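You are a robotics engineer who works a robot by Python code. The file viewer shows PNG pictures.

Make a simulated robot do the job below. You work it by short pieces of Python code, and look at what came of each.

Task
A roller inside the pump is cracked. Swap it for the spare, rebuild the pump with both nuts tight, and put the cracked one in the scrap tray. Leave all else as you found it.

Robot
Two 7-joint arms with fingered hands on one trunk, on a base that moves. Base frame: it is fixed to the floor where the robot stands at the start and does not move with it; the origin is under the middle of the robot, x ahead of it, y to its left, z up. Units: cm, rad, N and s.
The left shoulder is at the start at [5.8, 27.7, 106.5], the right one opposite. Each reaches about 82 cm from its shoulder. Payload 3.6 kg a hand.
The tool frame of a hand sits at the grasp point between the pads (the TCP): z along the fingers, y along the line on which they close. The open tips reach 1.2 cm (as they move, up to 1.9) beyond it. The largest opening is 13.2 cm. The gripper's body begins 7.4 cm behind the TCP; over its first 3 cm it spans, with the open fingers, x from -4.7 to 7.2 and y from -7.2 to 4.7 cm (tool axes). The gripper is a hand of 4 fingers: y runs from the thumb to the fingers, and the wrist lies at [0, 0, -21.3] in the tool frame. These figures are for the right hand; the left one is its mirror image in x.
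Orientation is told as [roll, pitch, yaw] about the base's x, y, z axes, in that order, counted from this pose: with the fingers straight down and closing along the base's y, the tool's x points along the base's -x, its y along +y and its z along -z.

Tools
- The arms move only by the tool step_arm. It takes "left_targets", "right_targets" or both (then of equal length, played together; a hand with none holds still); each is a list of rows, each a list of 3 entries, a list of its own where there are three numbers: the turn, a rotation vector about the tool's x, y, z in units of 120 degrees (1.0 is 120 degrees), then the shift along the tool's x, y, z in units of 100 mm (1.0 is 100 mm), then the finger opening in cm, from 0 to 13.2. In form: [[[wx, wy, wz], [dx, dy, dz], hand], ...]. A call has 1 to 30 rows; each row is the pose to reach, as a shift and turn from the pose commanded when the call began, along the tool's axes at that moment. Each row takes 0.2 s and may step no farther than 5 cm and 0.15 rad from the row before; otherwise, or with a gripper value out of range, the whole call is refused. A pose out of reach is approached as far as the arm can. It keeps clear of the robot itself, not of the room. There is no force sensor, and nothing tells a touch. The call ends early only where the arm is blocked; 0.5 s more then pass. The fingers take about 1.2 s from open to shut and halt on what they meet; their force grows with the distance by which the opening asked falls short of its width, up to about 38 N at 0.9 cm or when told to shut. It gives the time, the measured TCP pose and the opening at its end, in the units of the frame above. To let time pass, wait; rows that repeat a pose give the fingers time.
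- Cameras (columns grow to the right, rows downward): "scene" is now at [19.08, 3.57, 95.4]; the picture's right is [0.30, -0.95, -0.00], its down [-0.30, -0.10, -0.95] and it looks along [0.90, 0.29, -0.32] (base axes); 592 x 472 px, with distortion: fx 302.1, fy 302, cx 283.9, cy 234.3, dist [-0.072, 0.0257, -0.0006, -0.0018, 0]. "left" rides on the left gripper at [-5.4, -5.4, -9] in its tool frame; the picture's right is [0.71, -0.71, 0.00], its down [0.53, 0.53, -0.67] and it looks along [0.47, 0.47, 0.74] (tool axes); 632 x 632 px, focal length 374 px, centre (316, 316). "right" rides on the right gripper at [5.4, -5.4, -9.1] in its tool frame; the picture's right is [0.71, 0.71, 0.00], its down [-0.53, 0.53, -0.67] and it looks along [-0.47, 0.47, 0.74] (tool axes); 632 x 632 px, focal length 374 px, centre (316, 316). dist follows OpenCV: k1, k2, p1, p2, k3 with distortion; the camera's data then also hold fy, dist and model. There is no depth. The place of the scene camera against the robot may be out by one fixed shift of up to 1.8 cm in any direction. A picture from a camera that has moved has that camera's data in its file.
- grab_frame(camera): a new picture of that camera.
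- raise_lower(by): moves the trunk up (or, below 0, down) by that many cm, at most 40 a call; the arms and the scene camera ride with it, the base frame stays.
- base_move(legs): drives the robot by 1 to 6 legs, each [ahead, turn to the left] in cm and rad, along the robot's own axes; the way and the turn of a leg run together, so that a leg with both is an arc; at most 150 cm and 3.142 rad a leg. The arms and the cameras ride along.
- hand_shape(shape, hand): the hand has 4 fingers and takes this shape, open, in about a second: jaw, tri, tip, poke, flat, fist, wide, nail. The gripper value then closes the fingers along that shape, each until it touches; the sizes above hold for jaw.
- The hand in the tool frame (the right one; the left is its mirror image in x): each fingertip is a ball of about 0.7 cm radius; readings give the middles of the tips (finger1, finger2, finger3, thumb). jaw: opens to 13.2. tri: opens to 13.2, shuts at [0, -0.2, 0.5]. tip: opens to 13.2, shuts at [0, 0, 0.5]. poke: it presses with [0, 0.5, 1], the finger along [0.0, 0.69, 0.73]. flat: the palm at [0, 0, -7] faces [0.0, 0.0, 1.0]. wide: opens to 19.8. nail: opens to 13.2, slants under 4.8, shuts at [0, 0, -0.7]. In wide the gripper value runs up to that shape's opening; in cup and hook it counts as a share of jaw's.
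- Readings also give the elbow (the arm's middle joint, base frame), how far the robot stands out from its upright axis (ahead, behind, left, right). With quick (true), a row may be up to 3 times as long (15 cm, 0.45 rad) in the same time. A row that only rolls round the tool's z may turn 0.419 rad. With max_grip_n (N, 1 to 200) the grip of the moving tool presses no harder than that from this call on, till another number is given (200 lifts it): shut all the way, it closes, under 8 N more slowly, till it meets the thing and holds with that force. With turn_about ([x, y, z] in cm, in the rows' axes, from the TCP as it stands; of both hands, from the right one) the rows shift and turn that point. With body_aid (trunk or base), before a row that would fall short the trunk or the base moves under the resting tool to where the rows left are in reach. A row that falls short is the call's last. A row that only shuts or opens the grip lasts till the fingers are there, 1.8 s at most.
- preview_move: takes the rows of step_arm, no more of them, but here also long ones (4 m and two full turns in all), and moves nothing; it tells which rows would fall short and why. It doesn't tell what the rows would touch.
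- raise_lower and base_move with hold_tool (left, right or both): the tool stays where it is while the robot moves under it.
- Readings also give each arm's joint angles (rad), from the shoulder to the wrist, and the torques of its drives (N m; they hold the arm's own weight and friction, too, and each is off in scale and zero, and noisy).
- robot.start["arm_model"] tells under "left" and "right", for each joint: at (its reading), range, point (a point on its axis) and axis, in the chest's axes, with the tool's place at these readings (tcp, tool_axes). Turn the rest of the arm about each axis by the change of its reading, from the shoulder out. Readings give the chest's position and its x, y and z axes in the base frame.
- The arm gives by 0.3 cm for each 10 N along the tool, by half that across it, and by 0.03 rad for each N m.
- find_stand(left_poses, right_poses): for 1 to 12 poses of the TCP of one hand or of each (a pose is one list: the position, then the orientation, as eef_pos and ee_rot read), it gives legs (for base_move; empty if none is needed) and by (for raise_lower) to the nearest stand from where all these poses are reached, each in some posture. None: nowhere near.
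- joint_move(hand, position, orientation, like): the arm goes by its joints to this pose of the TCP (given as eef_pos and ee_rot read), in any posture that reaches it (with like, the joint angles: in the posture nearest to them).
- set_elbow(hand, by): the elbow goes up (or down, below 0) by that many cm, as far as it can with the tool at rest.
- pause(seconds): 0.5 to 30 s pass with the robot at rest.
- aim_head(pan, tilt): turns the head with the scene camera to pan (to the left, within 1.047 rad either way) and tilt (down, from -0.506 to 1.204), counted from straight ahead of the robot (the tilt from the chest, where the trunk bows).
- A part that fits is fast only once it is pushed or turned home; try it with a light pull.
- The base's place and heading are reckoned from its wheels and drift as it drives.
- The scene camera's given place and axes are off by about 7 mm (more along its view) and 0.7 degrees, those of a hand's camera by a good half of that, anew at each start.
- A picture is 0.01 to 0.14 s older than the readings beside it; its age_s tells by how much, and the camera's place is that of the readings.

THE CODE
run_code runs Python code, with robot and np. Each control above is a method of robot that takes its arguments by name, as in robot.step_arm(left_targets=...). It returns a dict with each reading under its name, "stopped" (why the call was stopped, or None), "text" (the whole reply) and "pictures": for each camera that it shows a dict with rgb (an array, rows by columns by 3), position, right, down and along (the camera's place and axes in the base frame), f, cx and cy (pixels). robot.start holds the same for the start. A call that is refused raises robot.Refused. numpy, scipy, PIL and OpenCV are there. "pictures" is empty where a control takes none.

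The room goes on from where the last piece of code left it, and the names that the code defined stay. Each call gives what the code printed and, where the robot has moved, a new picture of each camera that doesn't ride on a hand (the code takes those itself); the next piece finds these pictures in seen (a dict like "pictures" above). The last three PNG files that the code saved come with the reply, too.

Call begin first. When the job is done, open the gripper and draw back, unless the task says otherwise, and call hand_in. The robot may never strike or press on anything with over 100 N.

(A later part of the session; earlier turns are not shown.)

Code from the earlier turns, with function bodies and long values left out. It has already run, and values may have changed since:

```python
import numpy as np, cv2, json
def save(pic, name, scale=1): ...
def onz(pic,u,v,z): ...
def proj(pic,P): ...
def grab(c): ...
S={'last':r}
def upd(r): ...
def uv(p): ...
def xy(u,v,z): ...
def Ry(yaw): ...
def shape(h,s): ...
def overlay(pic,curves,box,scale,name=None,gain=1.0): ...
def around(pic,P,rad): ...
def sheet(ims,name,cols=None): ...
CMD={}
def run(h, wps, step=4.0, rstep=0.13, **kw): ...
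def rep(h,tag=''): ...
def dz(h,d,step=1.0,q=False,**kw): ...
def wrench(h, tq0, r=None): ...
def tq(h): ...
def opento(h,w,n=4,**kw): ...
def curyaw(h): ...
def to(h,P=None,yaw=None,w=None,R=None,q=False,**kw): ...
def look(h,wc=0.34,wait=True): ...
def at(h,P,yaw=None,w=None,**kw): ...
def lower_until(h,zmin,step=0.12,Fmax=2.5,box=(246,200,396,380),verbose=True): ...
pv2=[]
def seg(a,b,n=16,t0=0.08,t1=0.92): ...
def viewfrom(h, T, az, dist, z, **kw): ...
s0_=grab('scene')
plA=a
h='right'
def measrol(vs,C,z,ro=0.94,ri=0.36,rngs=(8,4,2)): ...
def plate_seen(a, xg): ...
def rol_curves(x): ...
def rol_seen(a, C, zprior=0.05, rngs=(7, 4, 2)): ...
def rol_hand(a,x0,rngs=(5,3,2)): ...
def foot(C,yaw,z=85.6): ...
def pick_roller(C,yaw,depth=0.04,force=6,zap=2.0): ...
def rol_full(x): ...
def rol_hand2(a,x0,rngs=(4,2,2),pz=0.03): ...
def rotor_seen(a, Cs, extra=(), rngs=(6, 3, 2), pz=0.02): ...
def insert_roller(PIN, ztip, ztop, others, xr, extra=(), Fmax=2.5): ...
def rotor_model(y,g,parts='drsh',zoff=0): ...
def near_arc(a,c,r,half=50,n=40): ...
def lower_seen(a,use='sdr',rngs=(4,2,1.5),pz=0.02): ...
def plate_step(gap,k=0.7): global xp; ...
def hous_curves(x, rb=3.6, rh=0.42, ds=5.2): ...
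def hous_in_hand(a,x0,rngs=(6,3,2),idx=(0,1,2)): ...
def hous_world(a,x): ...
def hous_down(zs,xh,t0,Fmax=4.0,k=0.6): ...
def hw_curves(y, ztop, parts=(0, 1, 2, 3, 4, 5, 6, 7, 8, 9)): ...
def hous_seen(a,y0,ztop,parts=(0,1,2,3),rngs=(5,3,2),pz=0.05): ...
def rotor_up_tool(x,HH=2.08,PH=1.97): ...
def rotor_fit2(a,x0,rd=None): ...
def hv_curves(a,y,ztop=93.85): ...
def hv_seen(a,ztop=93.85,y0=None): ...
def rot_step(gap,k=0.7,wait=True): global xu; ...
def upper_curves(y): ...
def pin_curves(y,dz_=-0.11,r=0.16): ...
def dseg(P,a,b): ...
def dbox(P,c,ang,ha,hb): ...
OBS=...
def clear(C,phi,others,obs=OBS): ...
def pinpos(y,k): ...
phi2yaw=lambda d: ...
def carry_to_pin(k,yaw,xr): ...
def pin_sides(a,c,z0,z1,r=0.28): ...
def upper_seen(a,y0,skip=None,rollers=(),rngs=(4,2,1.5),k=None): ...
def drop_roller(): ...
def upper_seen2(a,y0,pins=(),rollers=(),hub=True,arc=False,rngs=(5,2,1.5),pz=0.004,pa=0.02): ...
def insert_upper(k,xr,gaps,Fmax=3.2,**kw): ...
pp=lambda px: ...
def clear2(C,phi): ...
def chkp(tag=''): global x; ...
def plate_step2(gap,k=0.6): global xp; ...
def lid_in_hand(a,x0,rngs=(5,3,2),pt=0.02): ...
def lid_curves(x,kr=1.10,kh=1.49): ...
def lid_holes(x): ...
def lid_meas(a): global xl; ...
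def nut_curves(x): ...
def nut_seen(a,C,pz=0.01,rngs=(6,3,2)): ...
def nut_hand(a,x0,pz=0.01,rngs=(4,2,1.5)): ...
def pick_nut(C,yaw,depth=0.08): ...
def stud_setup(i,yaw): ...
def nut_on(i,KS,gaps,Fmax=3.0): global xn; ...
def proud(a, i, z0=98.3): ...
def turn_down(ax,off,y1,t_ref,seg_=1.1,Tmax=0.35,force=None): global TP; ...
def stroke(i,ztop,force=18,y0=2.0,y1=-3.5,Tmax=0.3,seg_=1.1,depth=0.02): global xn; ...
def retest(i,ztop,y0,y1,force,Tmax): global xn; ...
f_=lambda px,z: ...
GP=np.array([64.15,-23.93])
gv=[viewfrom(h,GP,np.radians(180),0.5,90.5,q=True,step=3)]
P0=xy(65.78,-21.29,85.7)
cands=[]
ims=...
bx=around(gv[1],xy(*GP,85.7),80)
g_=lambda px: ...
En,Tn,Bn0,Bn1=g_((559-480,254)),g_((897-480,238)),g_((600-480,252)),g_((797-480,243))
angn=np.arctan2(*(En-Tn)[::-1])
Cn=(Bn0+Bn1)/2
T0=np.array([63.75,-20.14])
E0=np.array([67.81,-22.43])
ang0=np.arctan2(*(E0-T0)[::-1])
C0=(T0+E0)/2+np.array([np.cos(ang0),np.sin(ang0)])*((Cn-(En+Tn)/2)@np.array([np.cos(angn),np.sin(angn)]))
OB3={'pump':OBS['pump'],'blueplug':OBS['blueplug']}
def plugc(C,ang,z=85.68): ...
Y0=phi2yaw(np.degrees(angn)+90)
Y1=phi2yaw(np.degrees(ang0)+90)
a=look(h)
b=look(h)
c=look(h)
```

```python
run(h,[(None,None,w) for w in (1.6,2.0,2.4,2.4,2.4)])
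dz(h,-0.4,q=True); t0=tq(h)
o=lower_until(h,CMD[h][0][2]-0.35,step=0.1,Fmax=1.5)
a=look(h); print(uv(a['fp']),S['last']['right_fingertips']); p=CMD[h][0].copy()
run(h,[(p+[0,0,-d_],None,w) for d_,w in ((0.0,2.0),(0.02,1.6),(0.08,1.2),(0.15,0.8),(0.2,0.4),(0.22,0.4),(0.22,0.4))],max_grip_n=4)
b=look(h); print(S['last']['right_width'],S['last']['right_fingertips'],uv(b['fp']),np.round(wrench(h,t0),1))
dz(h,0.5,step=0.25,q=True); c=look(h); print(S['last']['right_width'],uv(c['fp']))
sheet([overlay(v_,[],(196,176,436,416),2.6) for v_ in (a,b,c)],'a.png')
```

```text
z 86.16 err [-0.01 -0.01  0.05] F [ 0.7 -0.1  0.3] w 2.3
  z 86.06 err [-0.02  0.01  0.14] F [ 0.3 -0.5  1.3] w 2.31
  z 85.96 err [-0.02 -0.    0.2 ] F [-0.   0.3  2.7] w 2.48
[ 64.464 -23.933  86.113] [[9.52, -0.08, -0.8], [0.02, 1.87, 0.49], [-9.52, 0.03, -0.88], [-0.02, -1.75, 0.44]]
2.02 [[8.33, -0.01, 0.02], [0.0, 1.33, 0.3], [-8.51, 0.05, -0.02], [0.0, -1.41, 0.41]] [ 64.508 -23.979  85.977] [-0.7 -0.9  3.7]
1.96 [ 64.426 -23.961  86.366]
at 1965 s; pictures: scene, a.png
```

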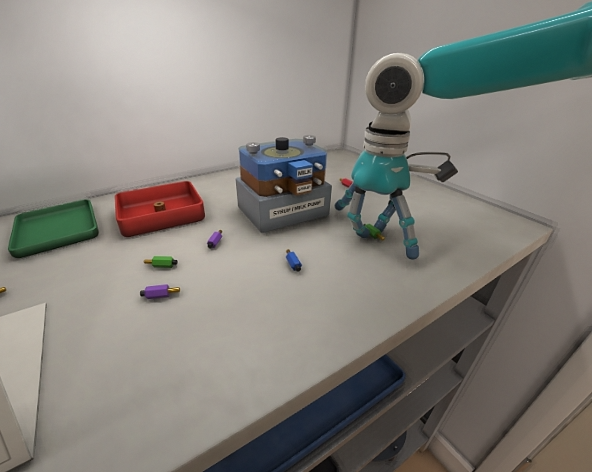

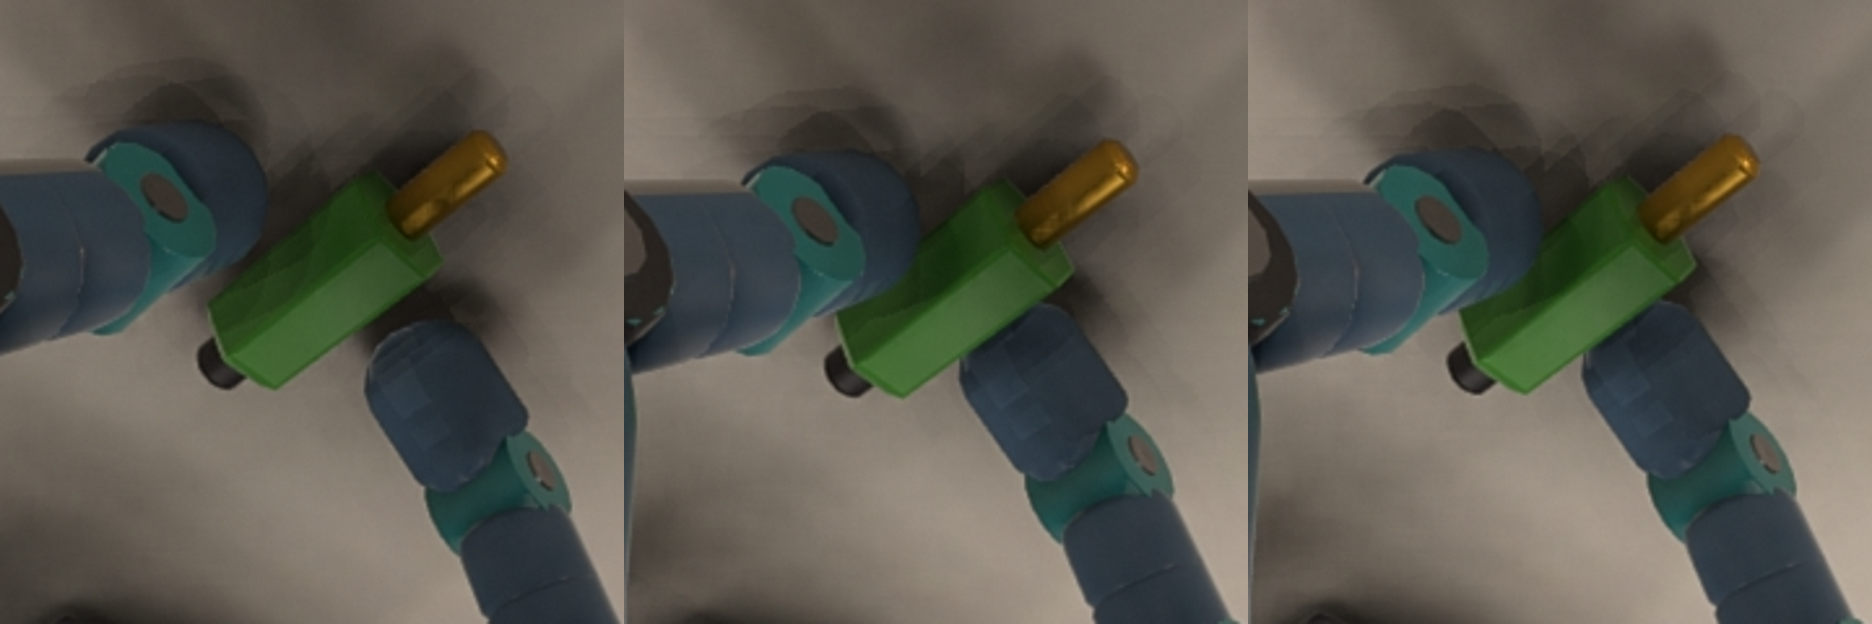

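```python
p0=uv(CMD[h][0]); print(p0, curyaw(h))
d=C0-Cn
r=to(h,[p0[0]+d[0],p0[1]+d[1],p0[2]],Y1,step=0.6,rstep=0.06)
a=look(h); print(uv(a['fp']), S['last']['right_width'])
sc=grab('scene')
from PIL import Image
Image.fromarray(a['rgb']).save('hand.png')
```

```text
[ 64.499 -23.901  86.238] 0.23560801675577864
 right cmd [ 66.14 -21.5   86.24] err [-0.07  0.16  0.  ] rerr [ 0.001 -0.003 -0.008] w 1.93 q7 -0.405 elb [ 42. -36. 114.] tq [11.56, 8.3, 5.64, 0.87, 0.03, -0.09, -0.04]
[ 66.065 -21.446  86.272] 1.86
at 1967 s; pictures: scene, hand.png
```

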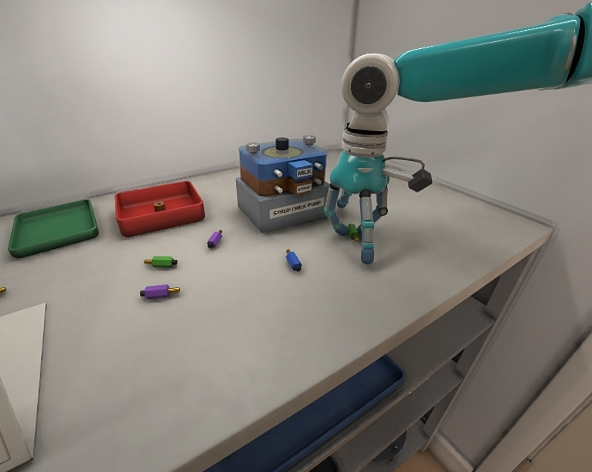

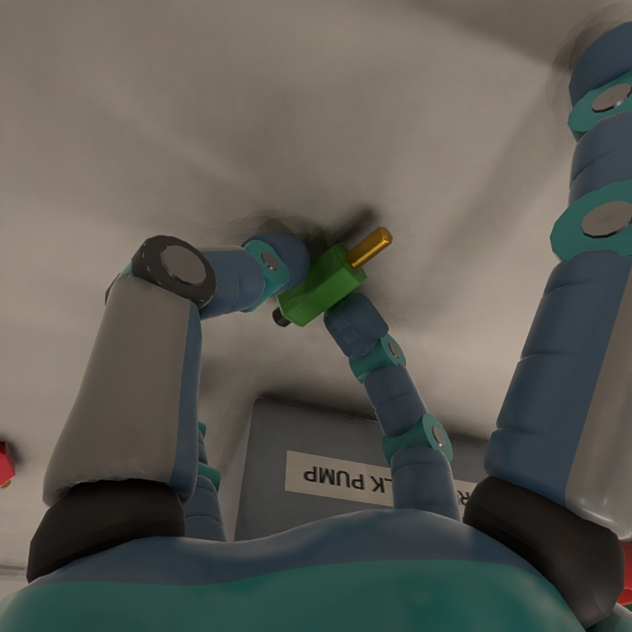

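```python
out=lower_until(h,85.85,step=0.13,Fmax=2.5)
r=opento(h,2.6,n=3)
a=look(h); Image.fromarray(a['rgb']).save('hand0.png')
r=opento(h,3.2,n=2)
dz(h,3,step=0.8); dz(h,8,step=2)
b=look(h)
ov=overlay(b,plugc(C0,np.radians(-29.4)),around(b,xy(*C0,85.7),110),3,'hand1.png')
```

```text
z 86.11 err [-0.04 -0.1   0.07] F [-0.3 -0.5  2.3] w 1.86
  z 85.98 err [-0.04 -0.1   0.2 ] F [-0.1 -0.8  1.6] w 1.86
  z 85.85 err [-0.06 -0.11  0.28] F [-0.7 -0.3  5. ] w 1.86
width 2.62 tips [[8.33, -0.01, 0.02], [-0.03, 1.62, 0.32], [-8.15, 0.04, 0.26], [0.02, -1.54, 0.39]]
width 3.41 tips [[9.67, -0.03, -0.82], [0.03, 2.18, 0.46], [-9.17, 0.02, -0.57], [-0.07, -2.54, 0.5]]
 right cmd [ 66.14 -21.5   88.85] err [-0.01 -0.03  0.13] rerr [ 0.001 -0.002 -0.005] w 3.14 q7 -0.398 elb [ 42. -36. 115.] tq [11.4, 8.96, 6.03, 0.74, 0.09, -0.13, -0.02]
 right cmd [ 66.14 -21.5   96.85] err [-0.11  0.    0.2 ] rerr [ 0.001 -0.002 -0.005] w 3.14 q7 -0.37 elb [ 42. -37. 120.] tq [10.95, 8.28, 6.08, 0.31, 0.07, -0.12, 0.04]
at 1974 s; pictures: scene, hand0.png, hand1.png
```

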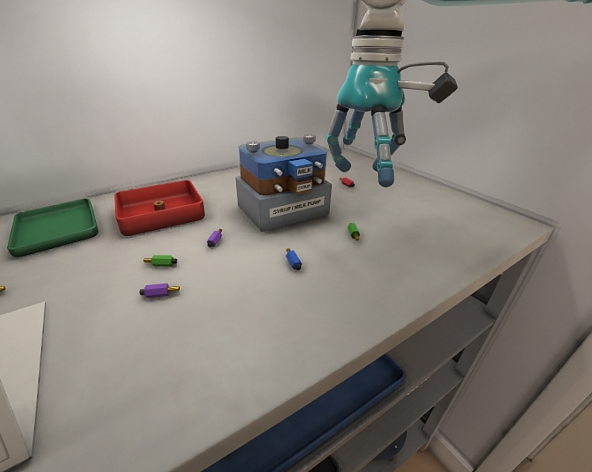

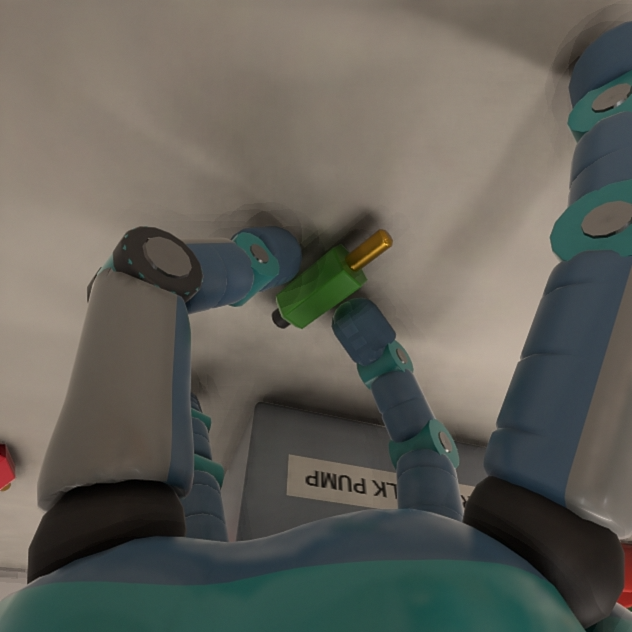

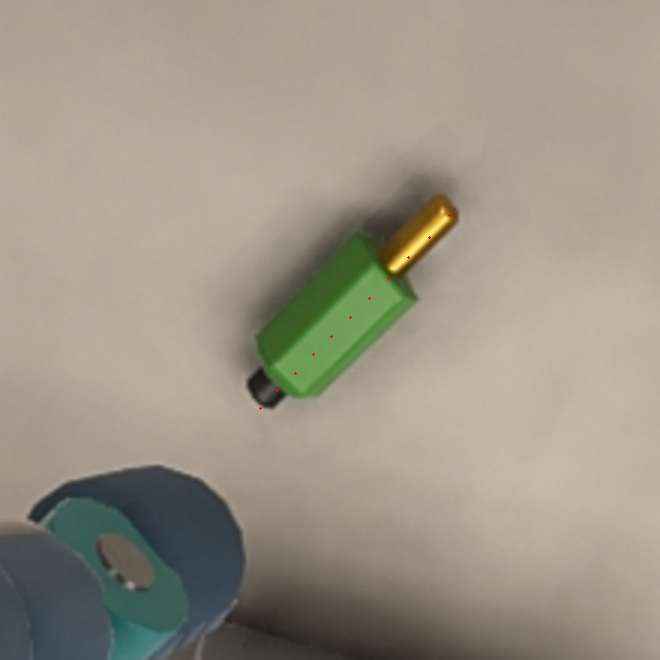

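```python
to(h,[60,-20,106],step=3)
to(h,[55,-18,110],step=3)
r=shape(h,'jaw')
upd(robot.pause(seconds=1.0))
sc=grab('scene')
names=[k for k,v in globals().items() if isinstance(v,dict) and 'rgb' in v and getattr(v['rgb'],'shape',(0,))[0]==472]
for k in names: 
    v=globals()[k]; print(k,np.round(v['position'],1),np.round(v['along'],2))
print(np.round(sc['position'],1))
save(sc,'final.png',3)
import os; print(sorted(os.listdir('.'))[:200])
```

```text
right cmd [ 60. -20. 106.] err [-0.05  0.09  0.32] rerr [-0.    -0.004 -0.006] w 3.14 q7 -0.208 elb [ 39. -39. 125.] tq [9.47, 7.06, 5.38, -0.8, 0.14, -0.17, 0.03]
 right cmd [ 55. -18. 110.] err [0.01 0.01 0.22] rerr [ 0.001 -0.003 -0.006] w 3.14 q7 -0.07 elb [ 37. -40. 127.] tq [8.9, 6.58, 4.98, -1.35, 0.12, -0.05, -0.04]
s1 [16.1  8.4 98. ] [ 0.7   0.71 -0.1 ]
s2 [16.6  2.7 89.2] [ 0.59  0.18 -0.78]
s3 [18.9  3.4 99.2] [ 0.96  0.3  -0.  ]
s4 [16.1  8.5 98.2] [ 0.69  0.71 -0.1 ]
sA [18.9 -3.4 99.1] [ 0.95 -0.3  -0.  ]
sB [ 18.7  -3.4 117.6] [ 0.95 -0.3  -0.  ]
sC [ 18.5   3.4 111.7] [ 0.84  0.26 -0.48]
sd [ 28.   26.4 105.9] [ 0.35  0.11 -0.93]
s0_ [ 32.8  21.7 113. ] [ 0.83 -0.2  -0.52]
s1_ [ 32.8  21.7 113. ] [ 0.83 -0.2  -0.52]
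sc [ 32.8  21.7 110.2] [ 0.83 -0.2  -0.52]
sc2 [ 32.8  21.7 113.4] [ 0.83 -0.2  -0.52]
sN [ 32.8  21.7 110.1] [ 0.83 -0.2  -0.52]
[ 32.8  21.7 110.2]
['.link', '.mark', '.new', '.shown', 'a.png', 'b.png', 'c.png', 'final.png', 'hand.png', 'hand0.png', 'hand1.png', 'l.png', 'now.json', 'pics', 'printed.txt', 'r.png']
at 1979 s; pictures: scene, final.png
```

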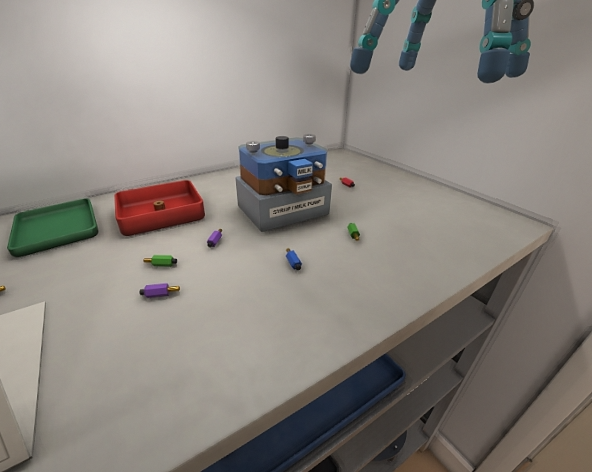

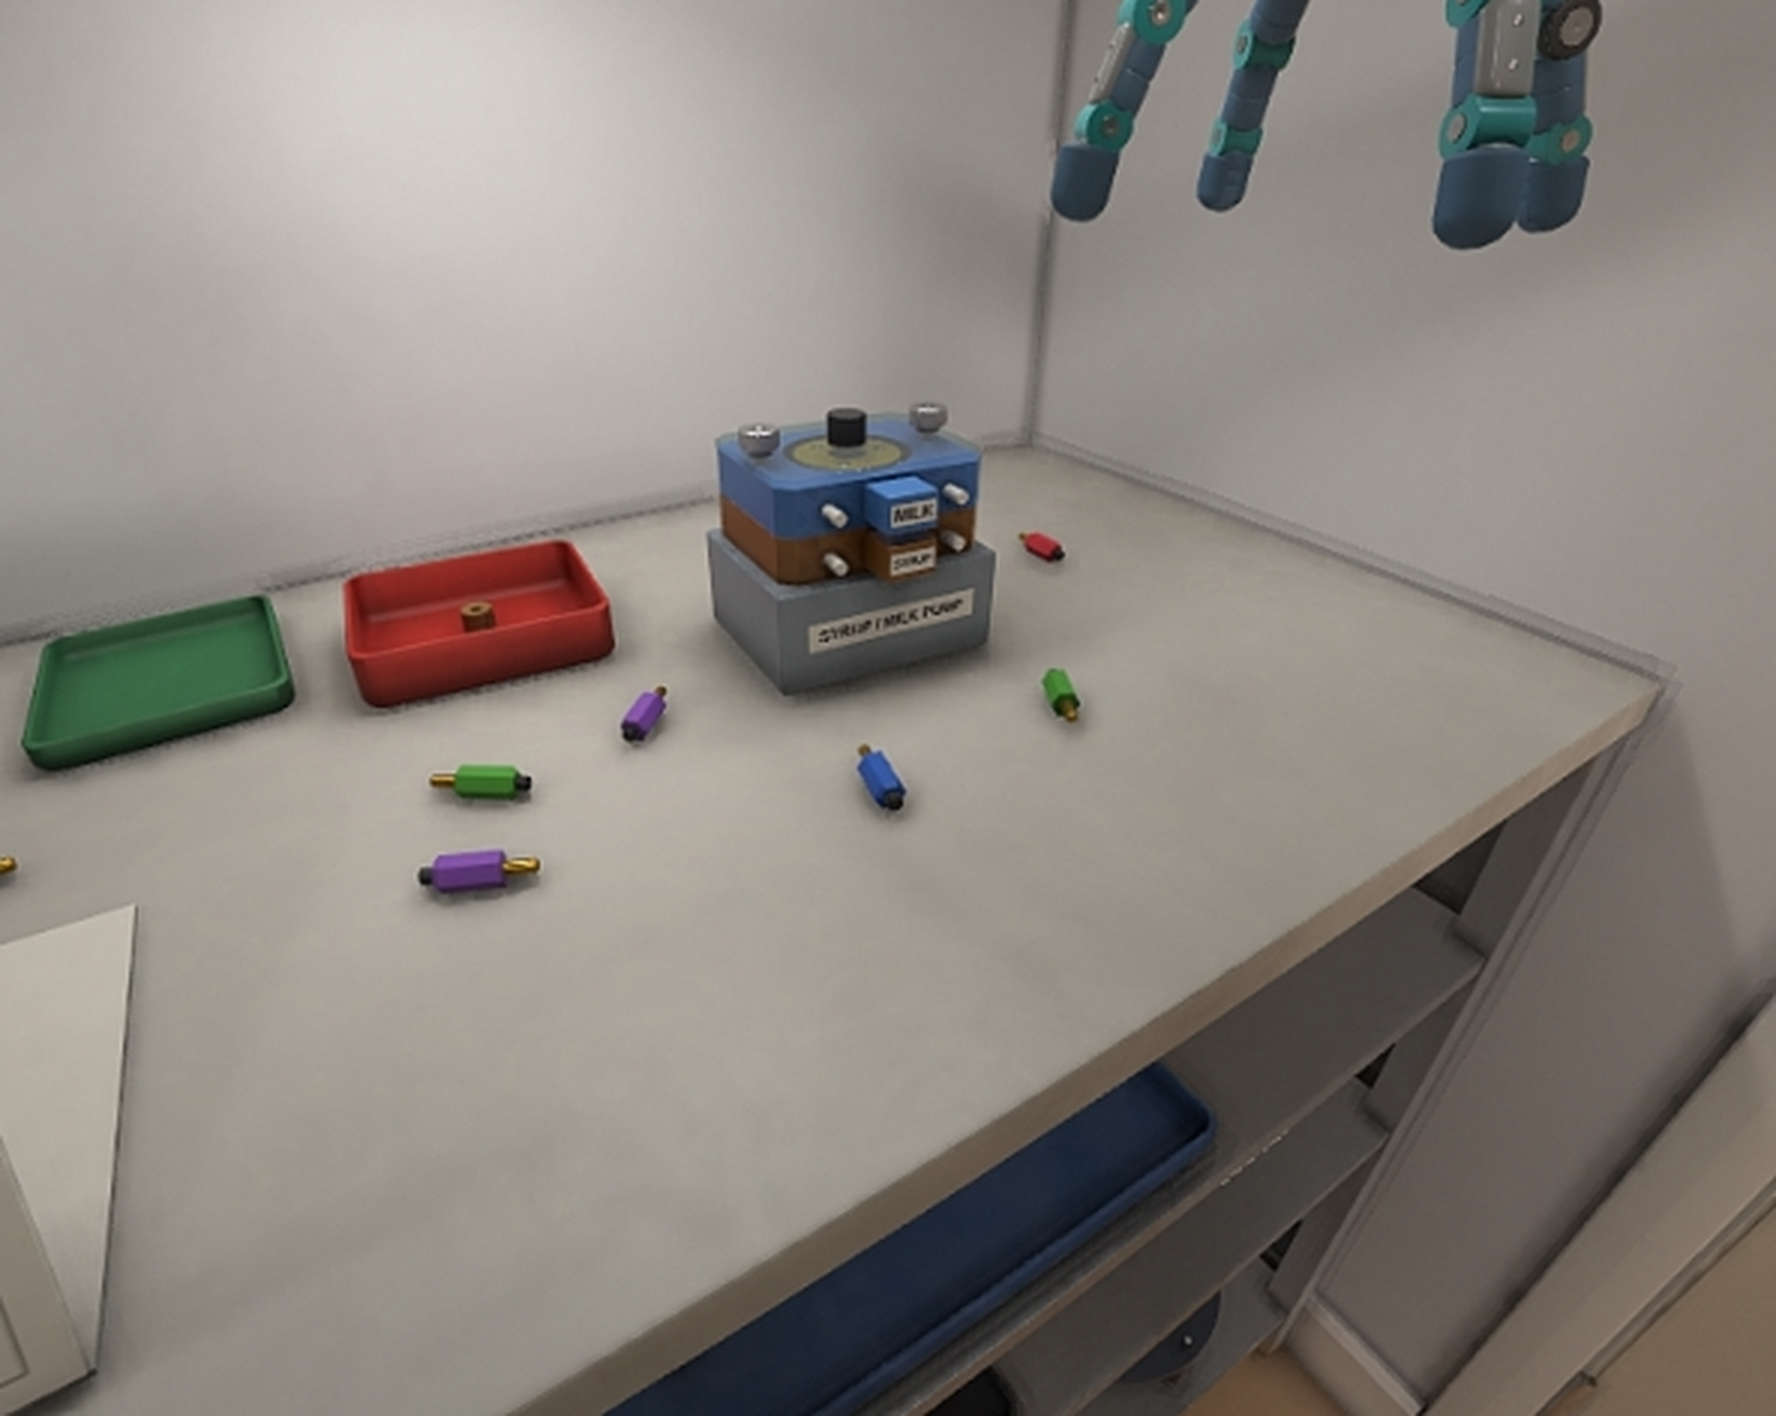

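```python
def cr(p,box,s=3): 
    im=Image.fromarray(p['rgb']).crop(box); return im.resize((im.width*s,im.height*s),Image.LANCZOS)
sheet([cr(s0_,(0,120,400,340),4),cr(sc,(0,110,400,330),4)],'cmp.png',cols=1)
print(S['last']['right_width'],S['last']['left_width'],uv(np.array(S['last']['right_eef_pos'])),uv(np.array(S['last']['left_eef_pos'])))
```

```text
13.17 7.56 [ 54.929 -17.963 110.24 ] [ 51.911  28.114 123.07 ]
at 1979 s; pictures: cmp.png
```

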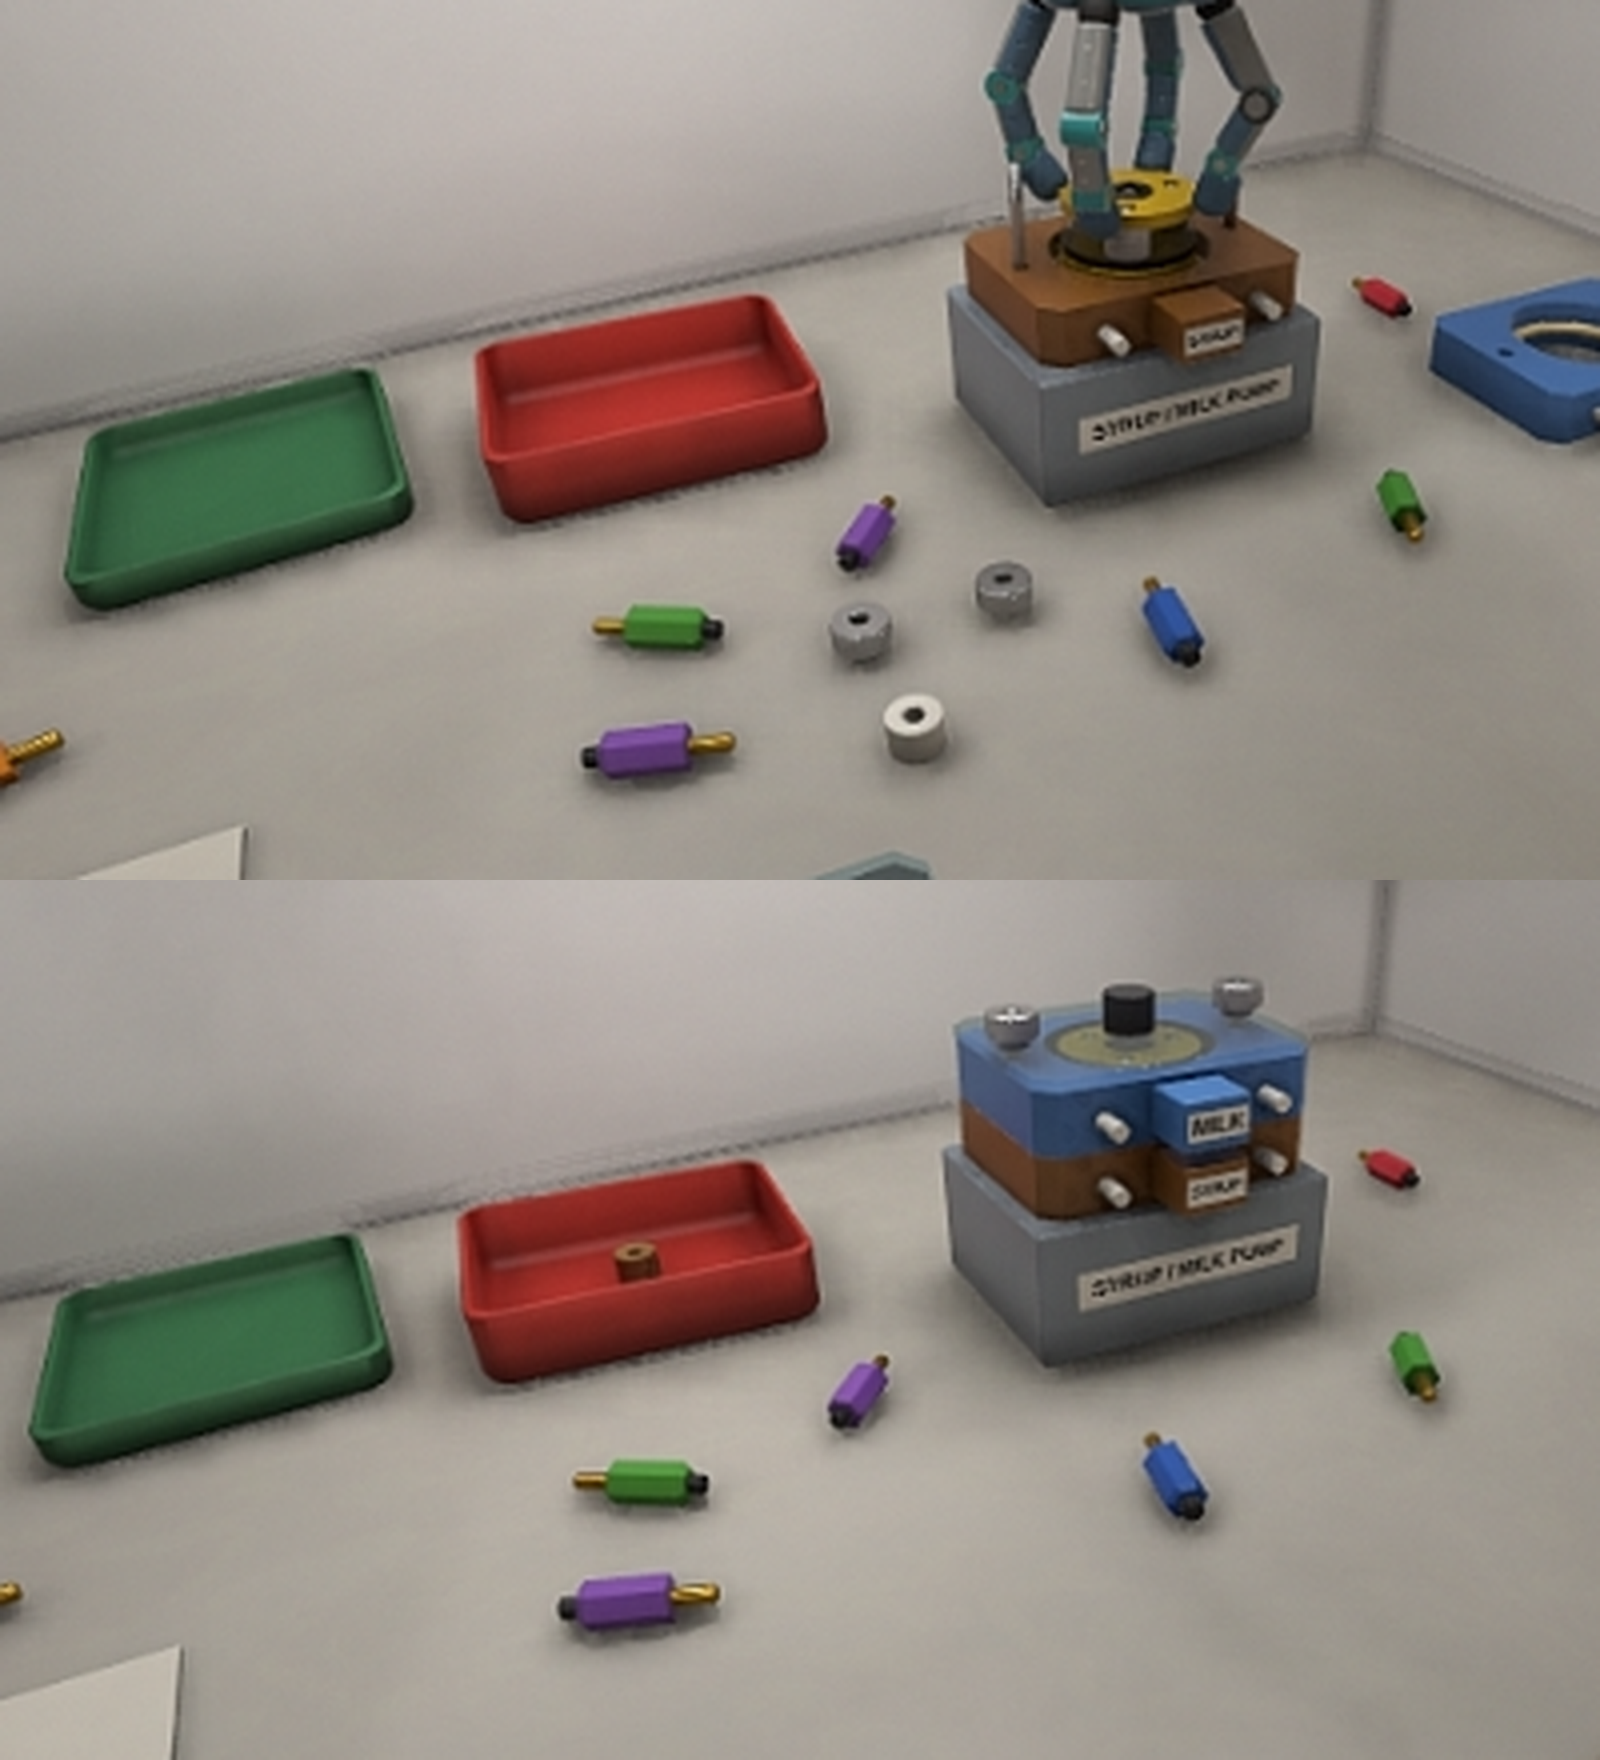

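Request:
hand_in()

```text
Handed in.
```

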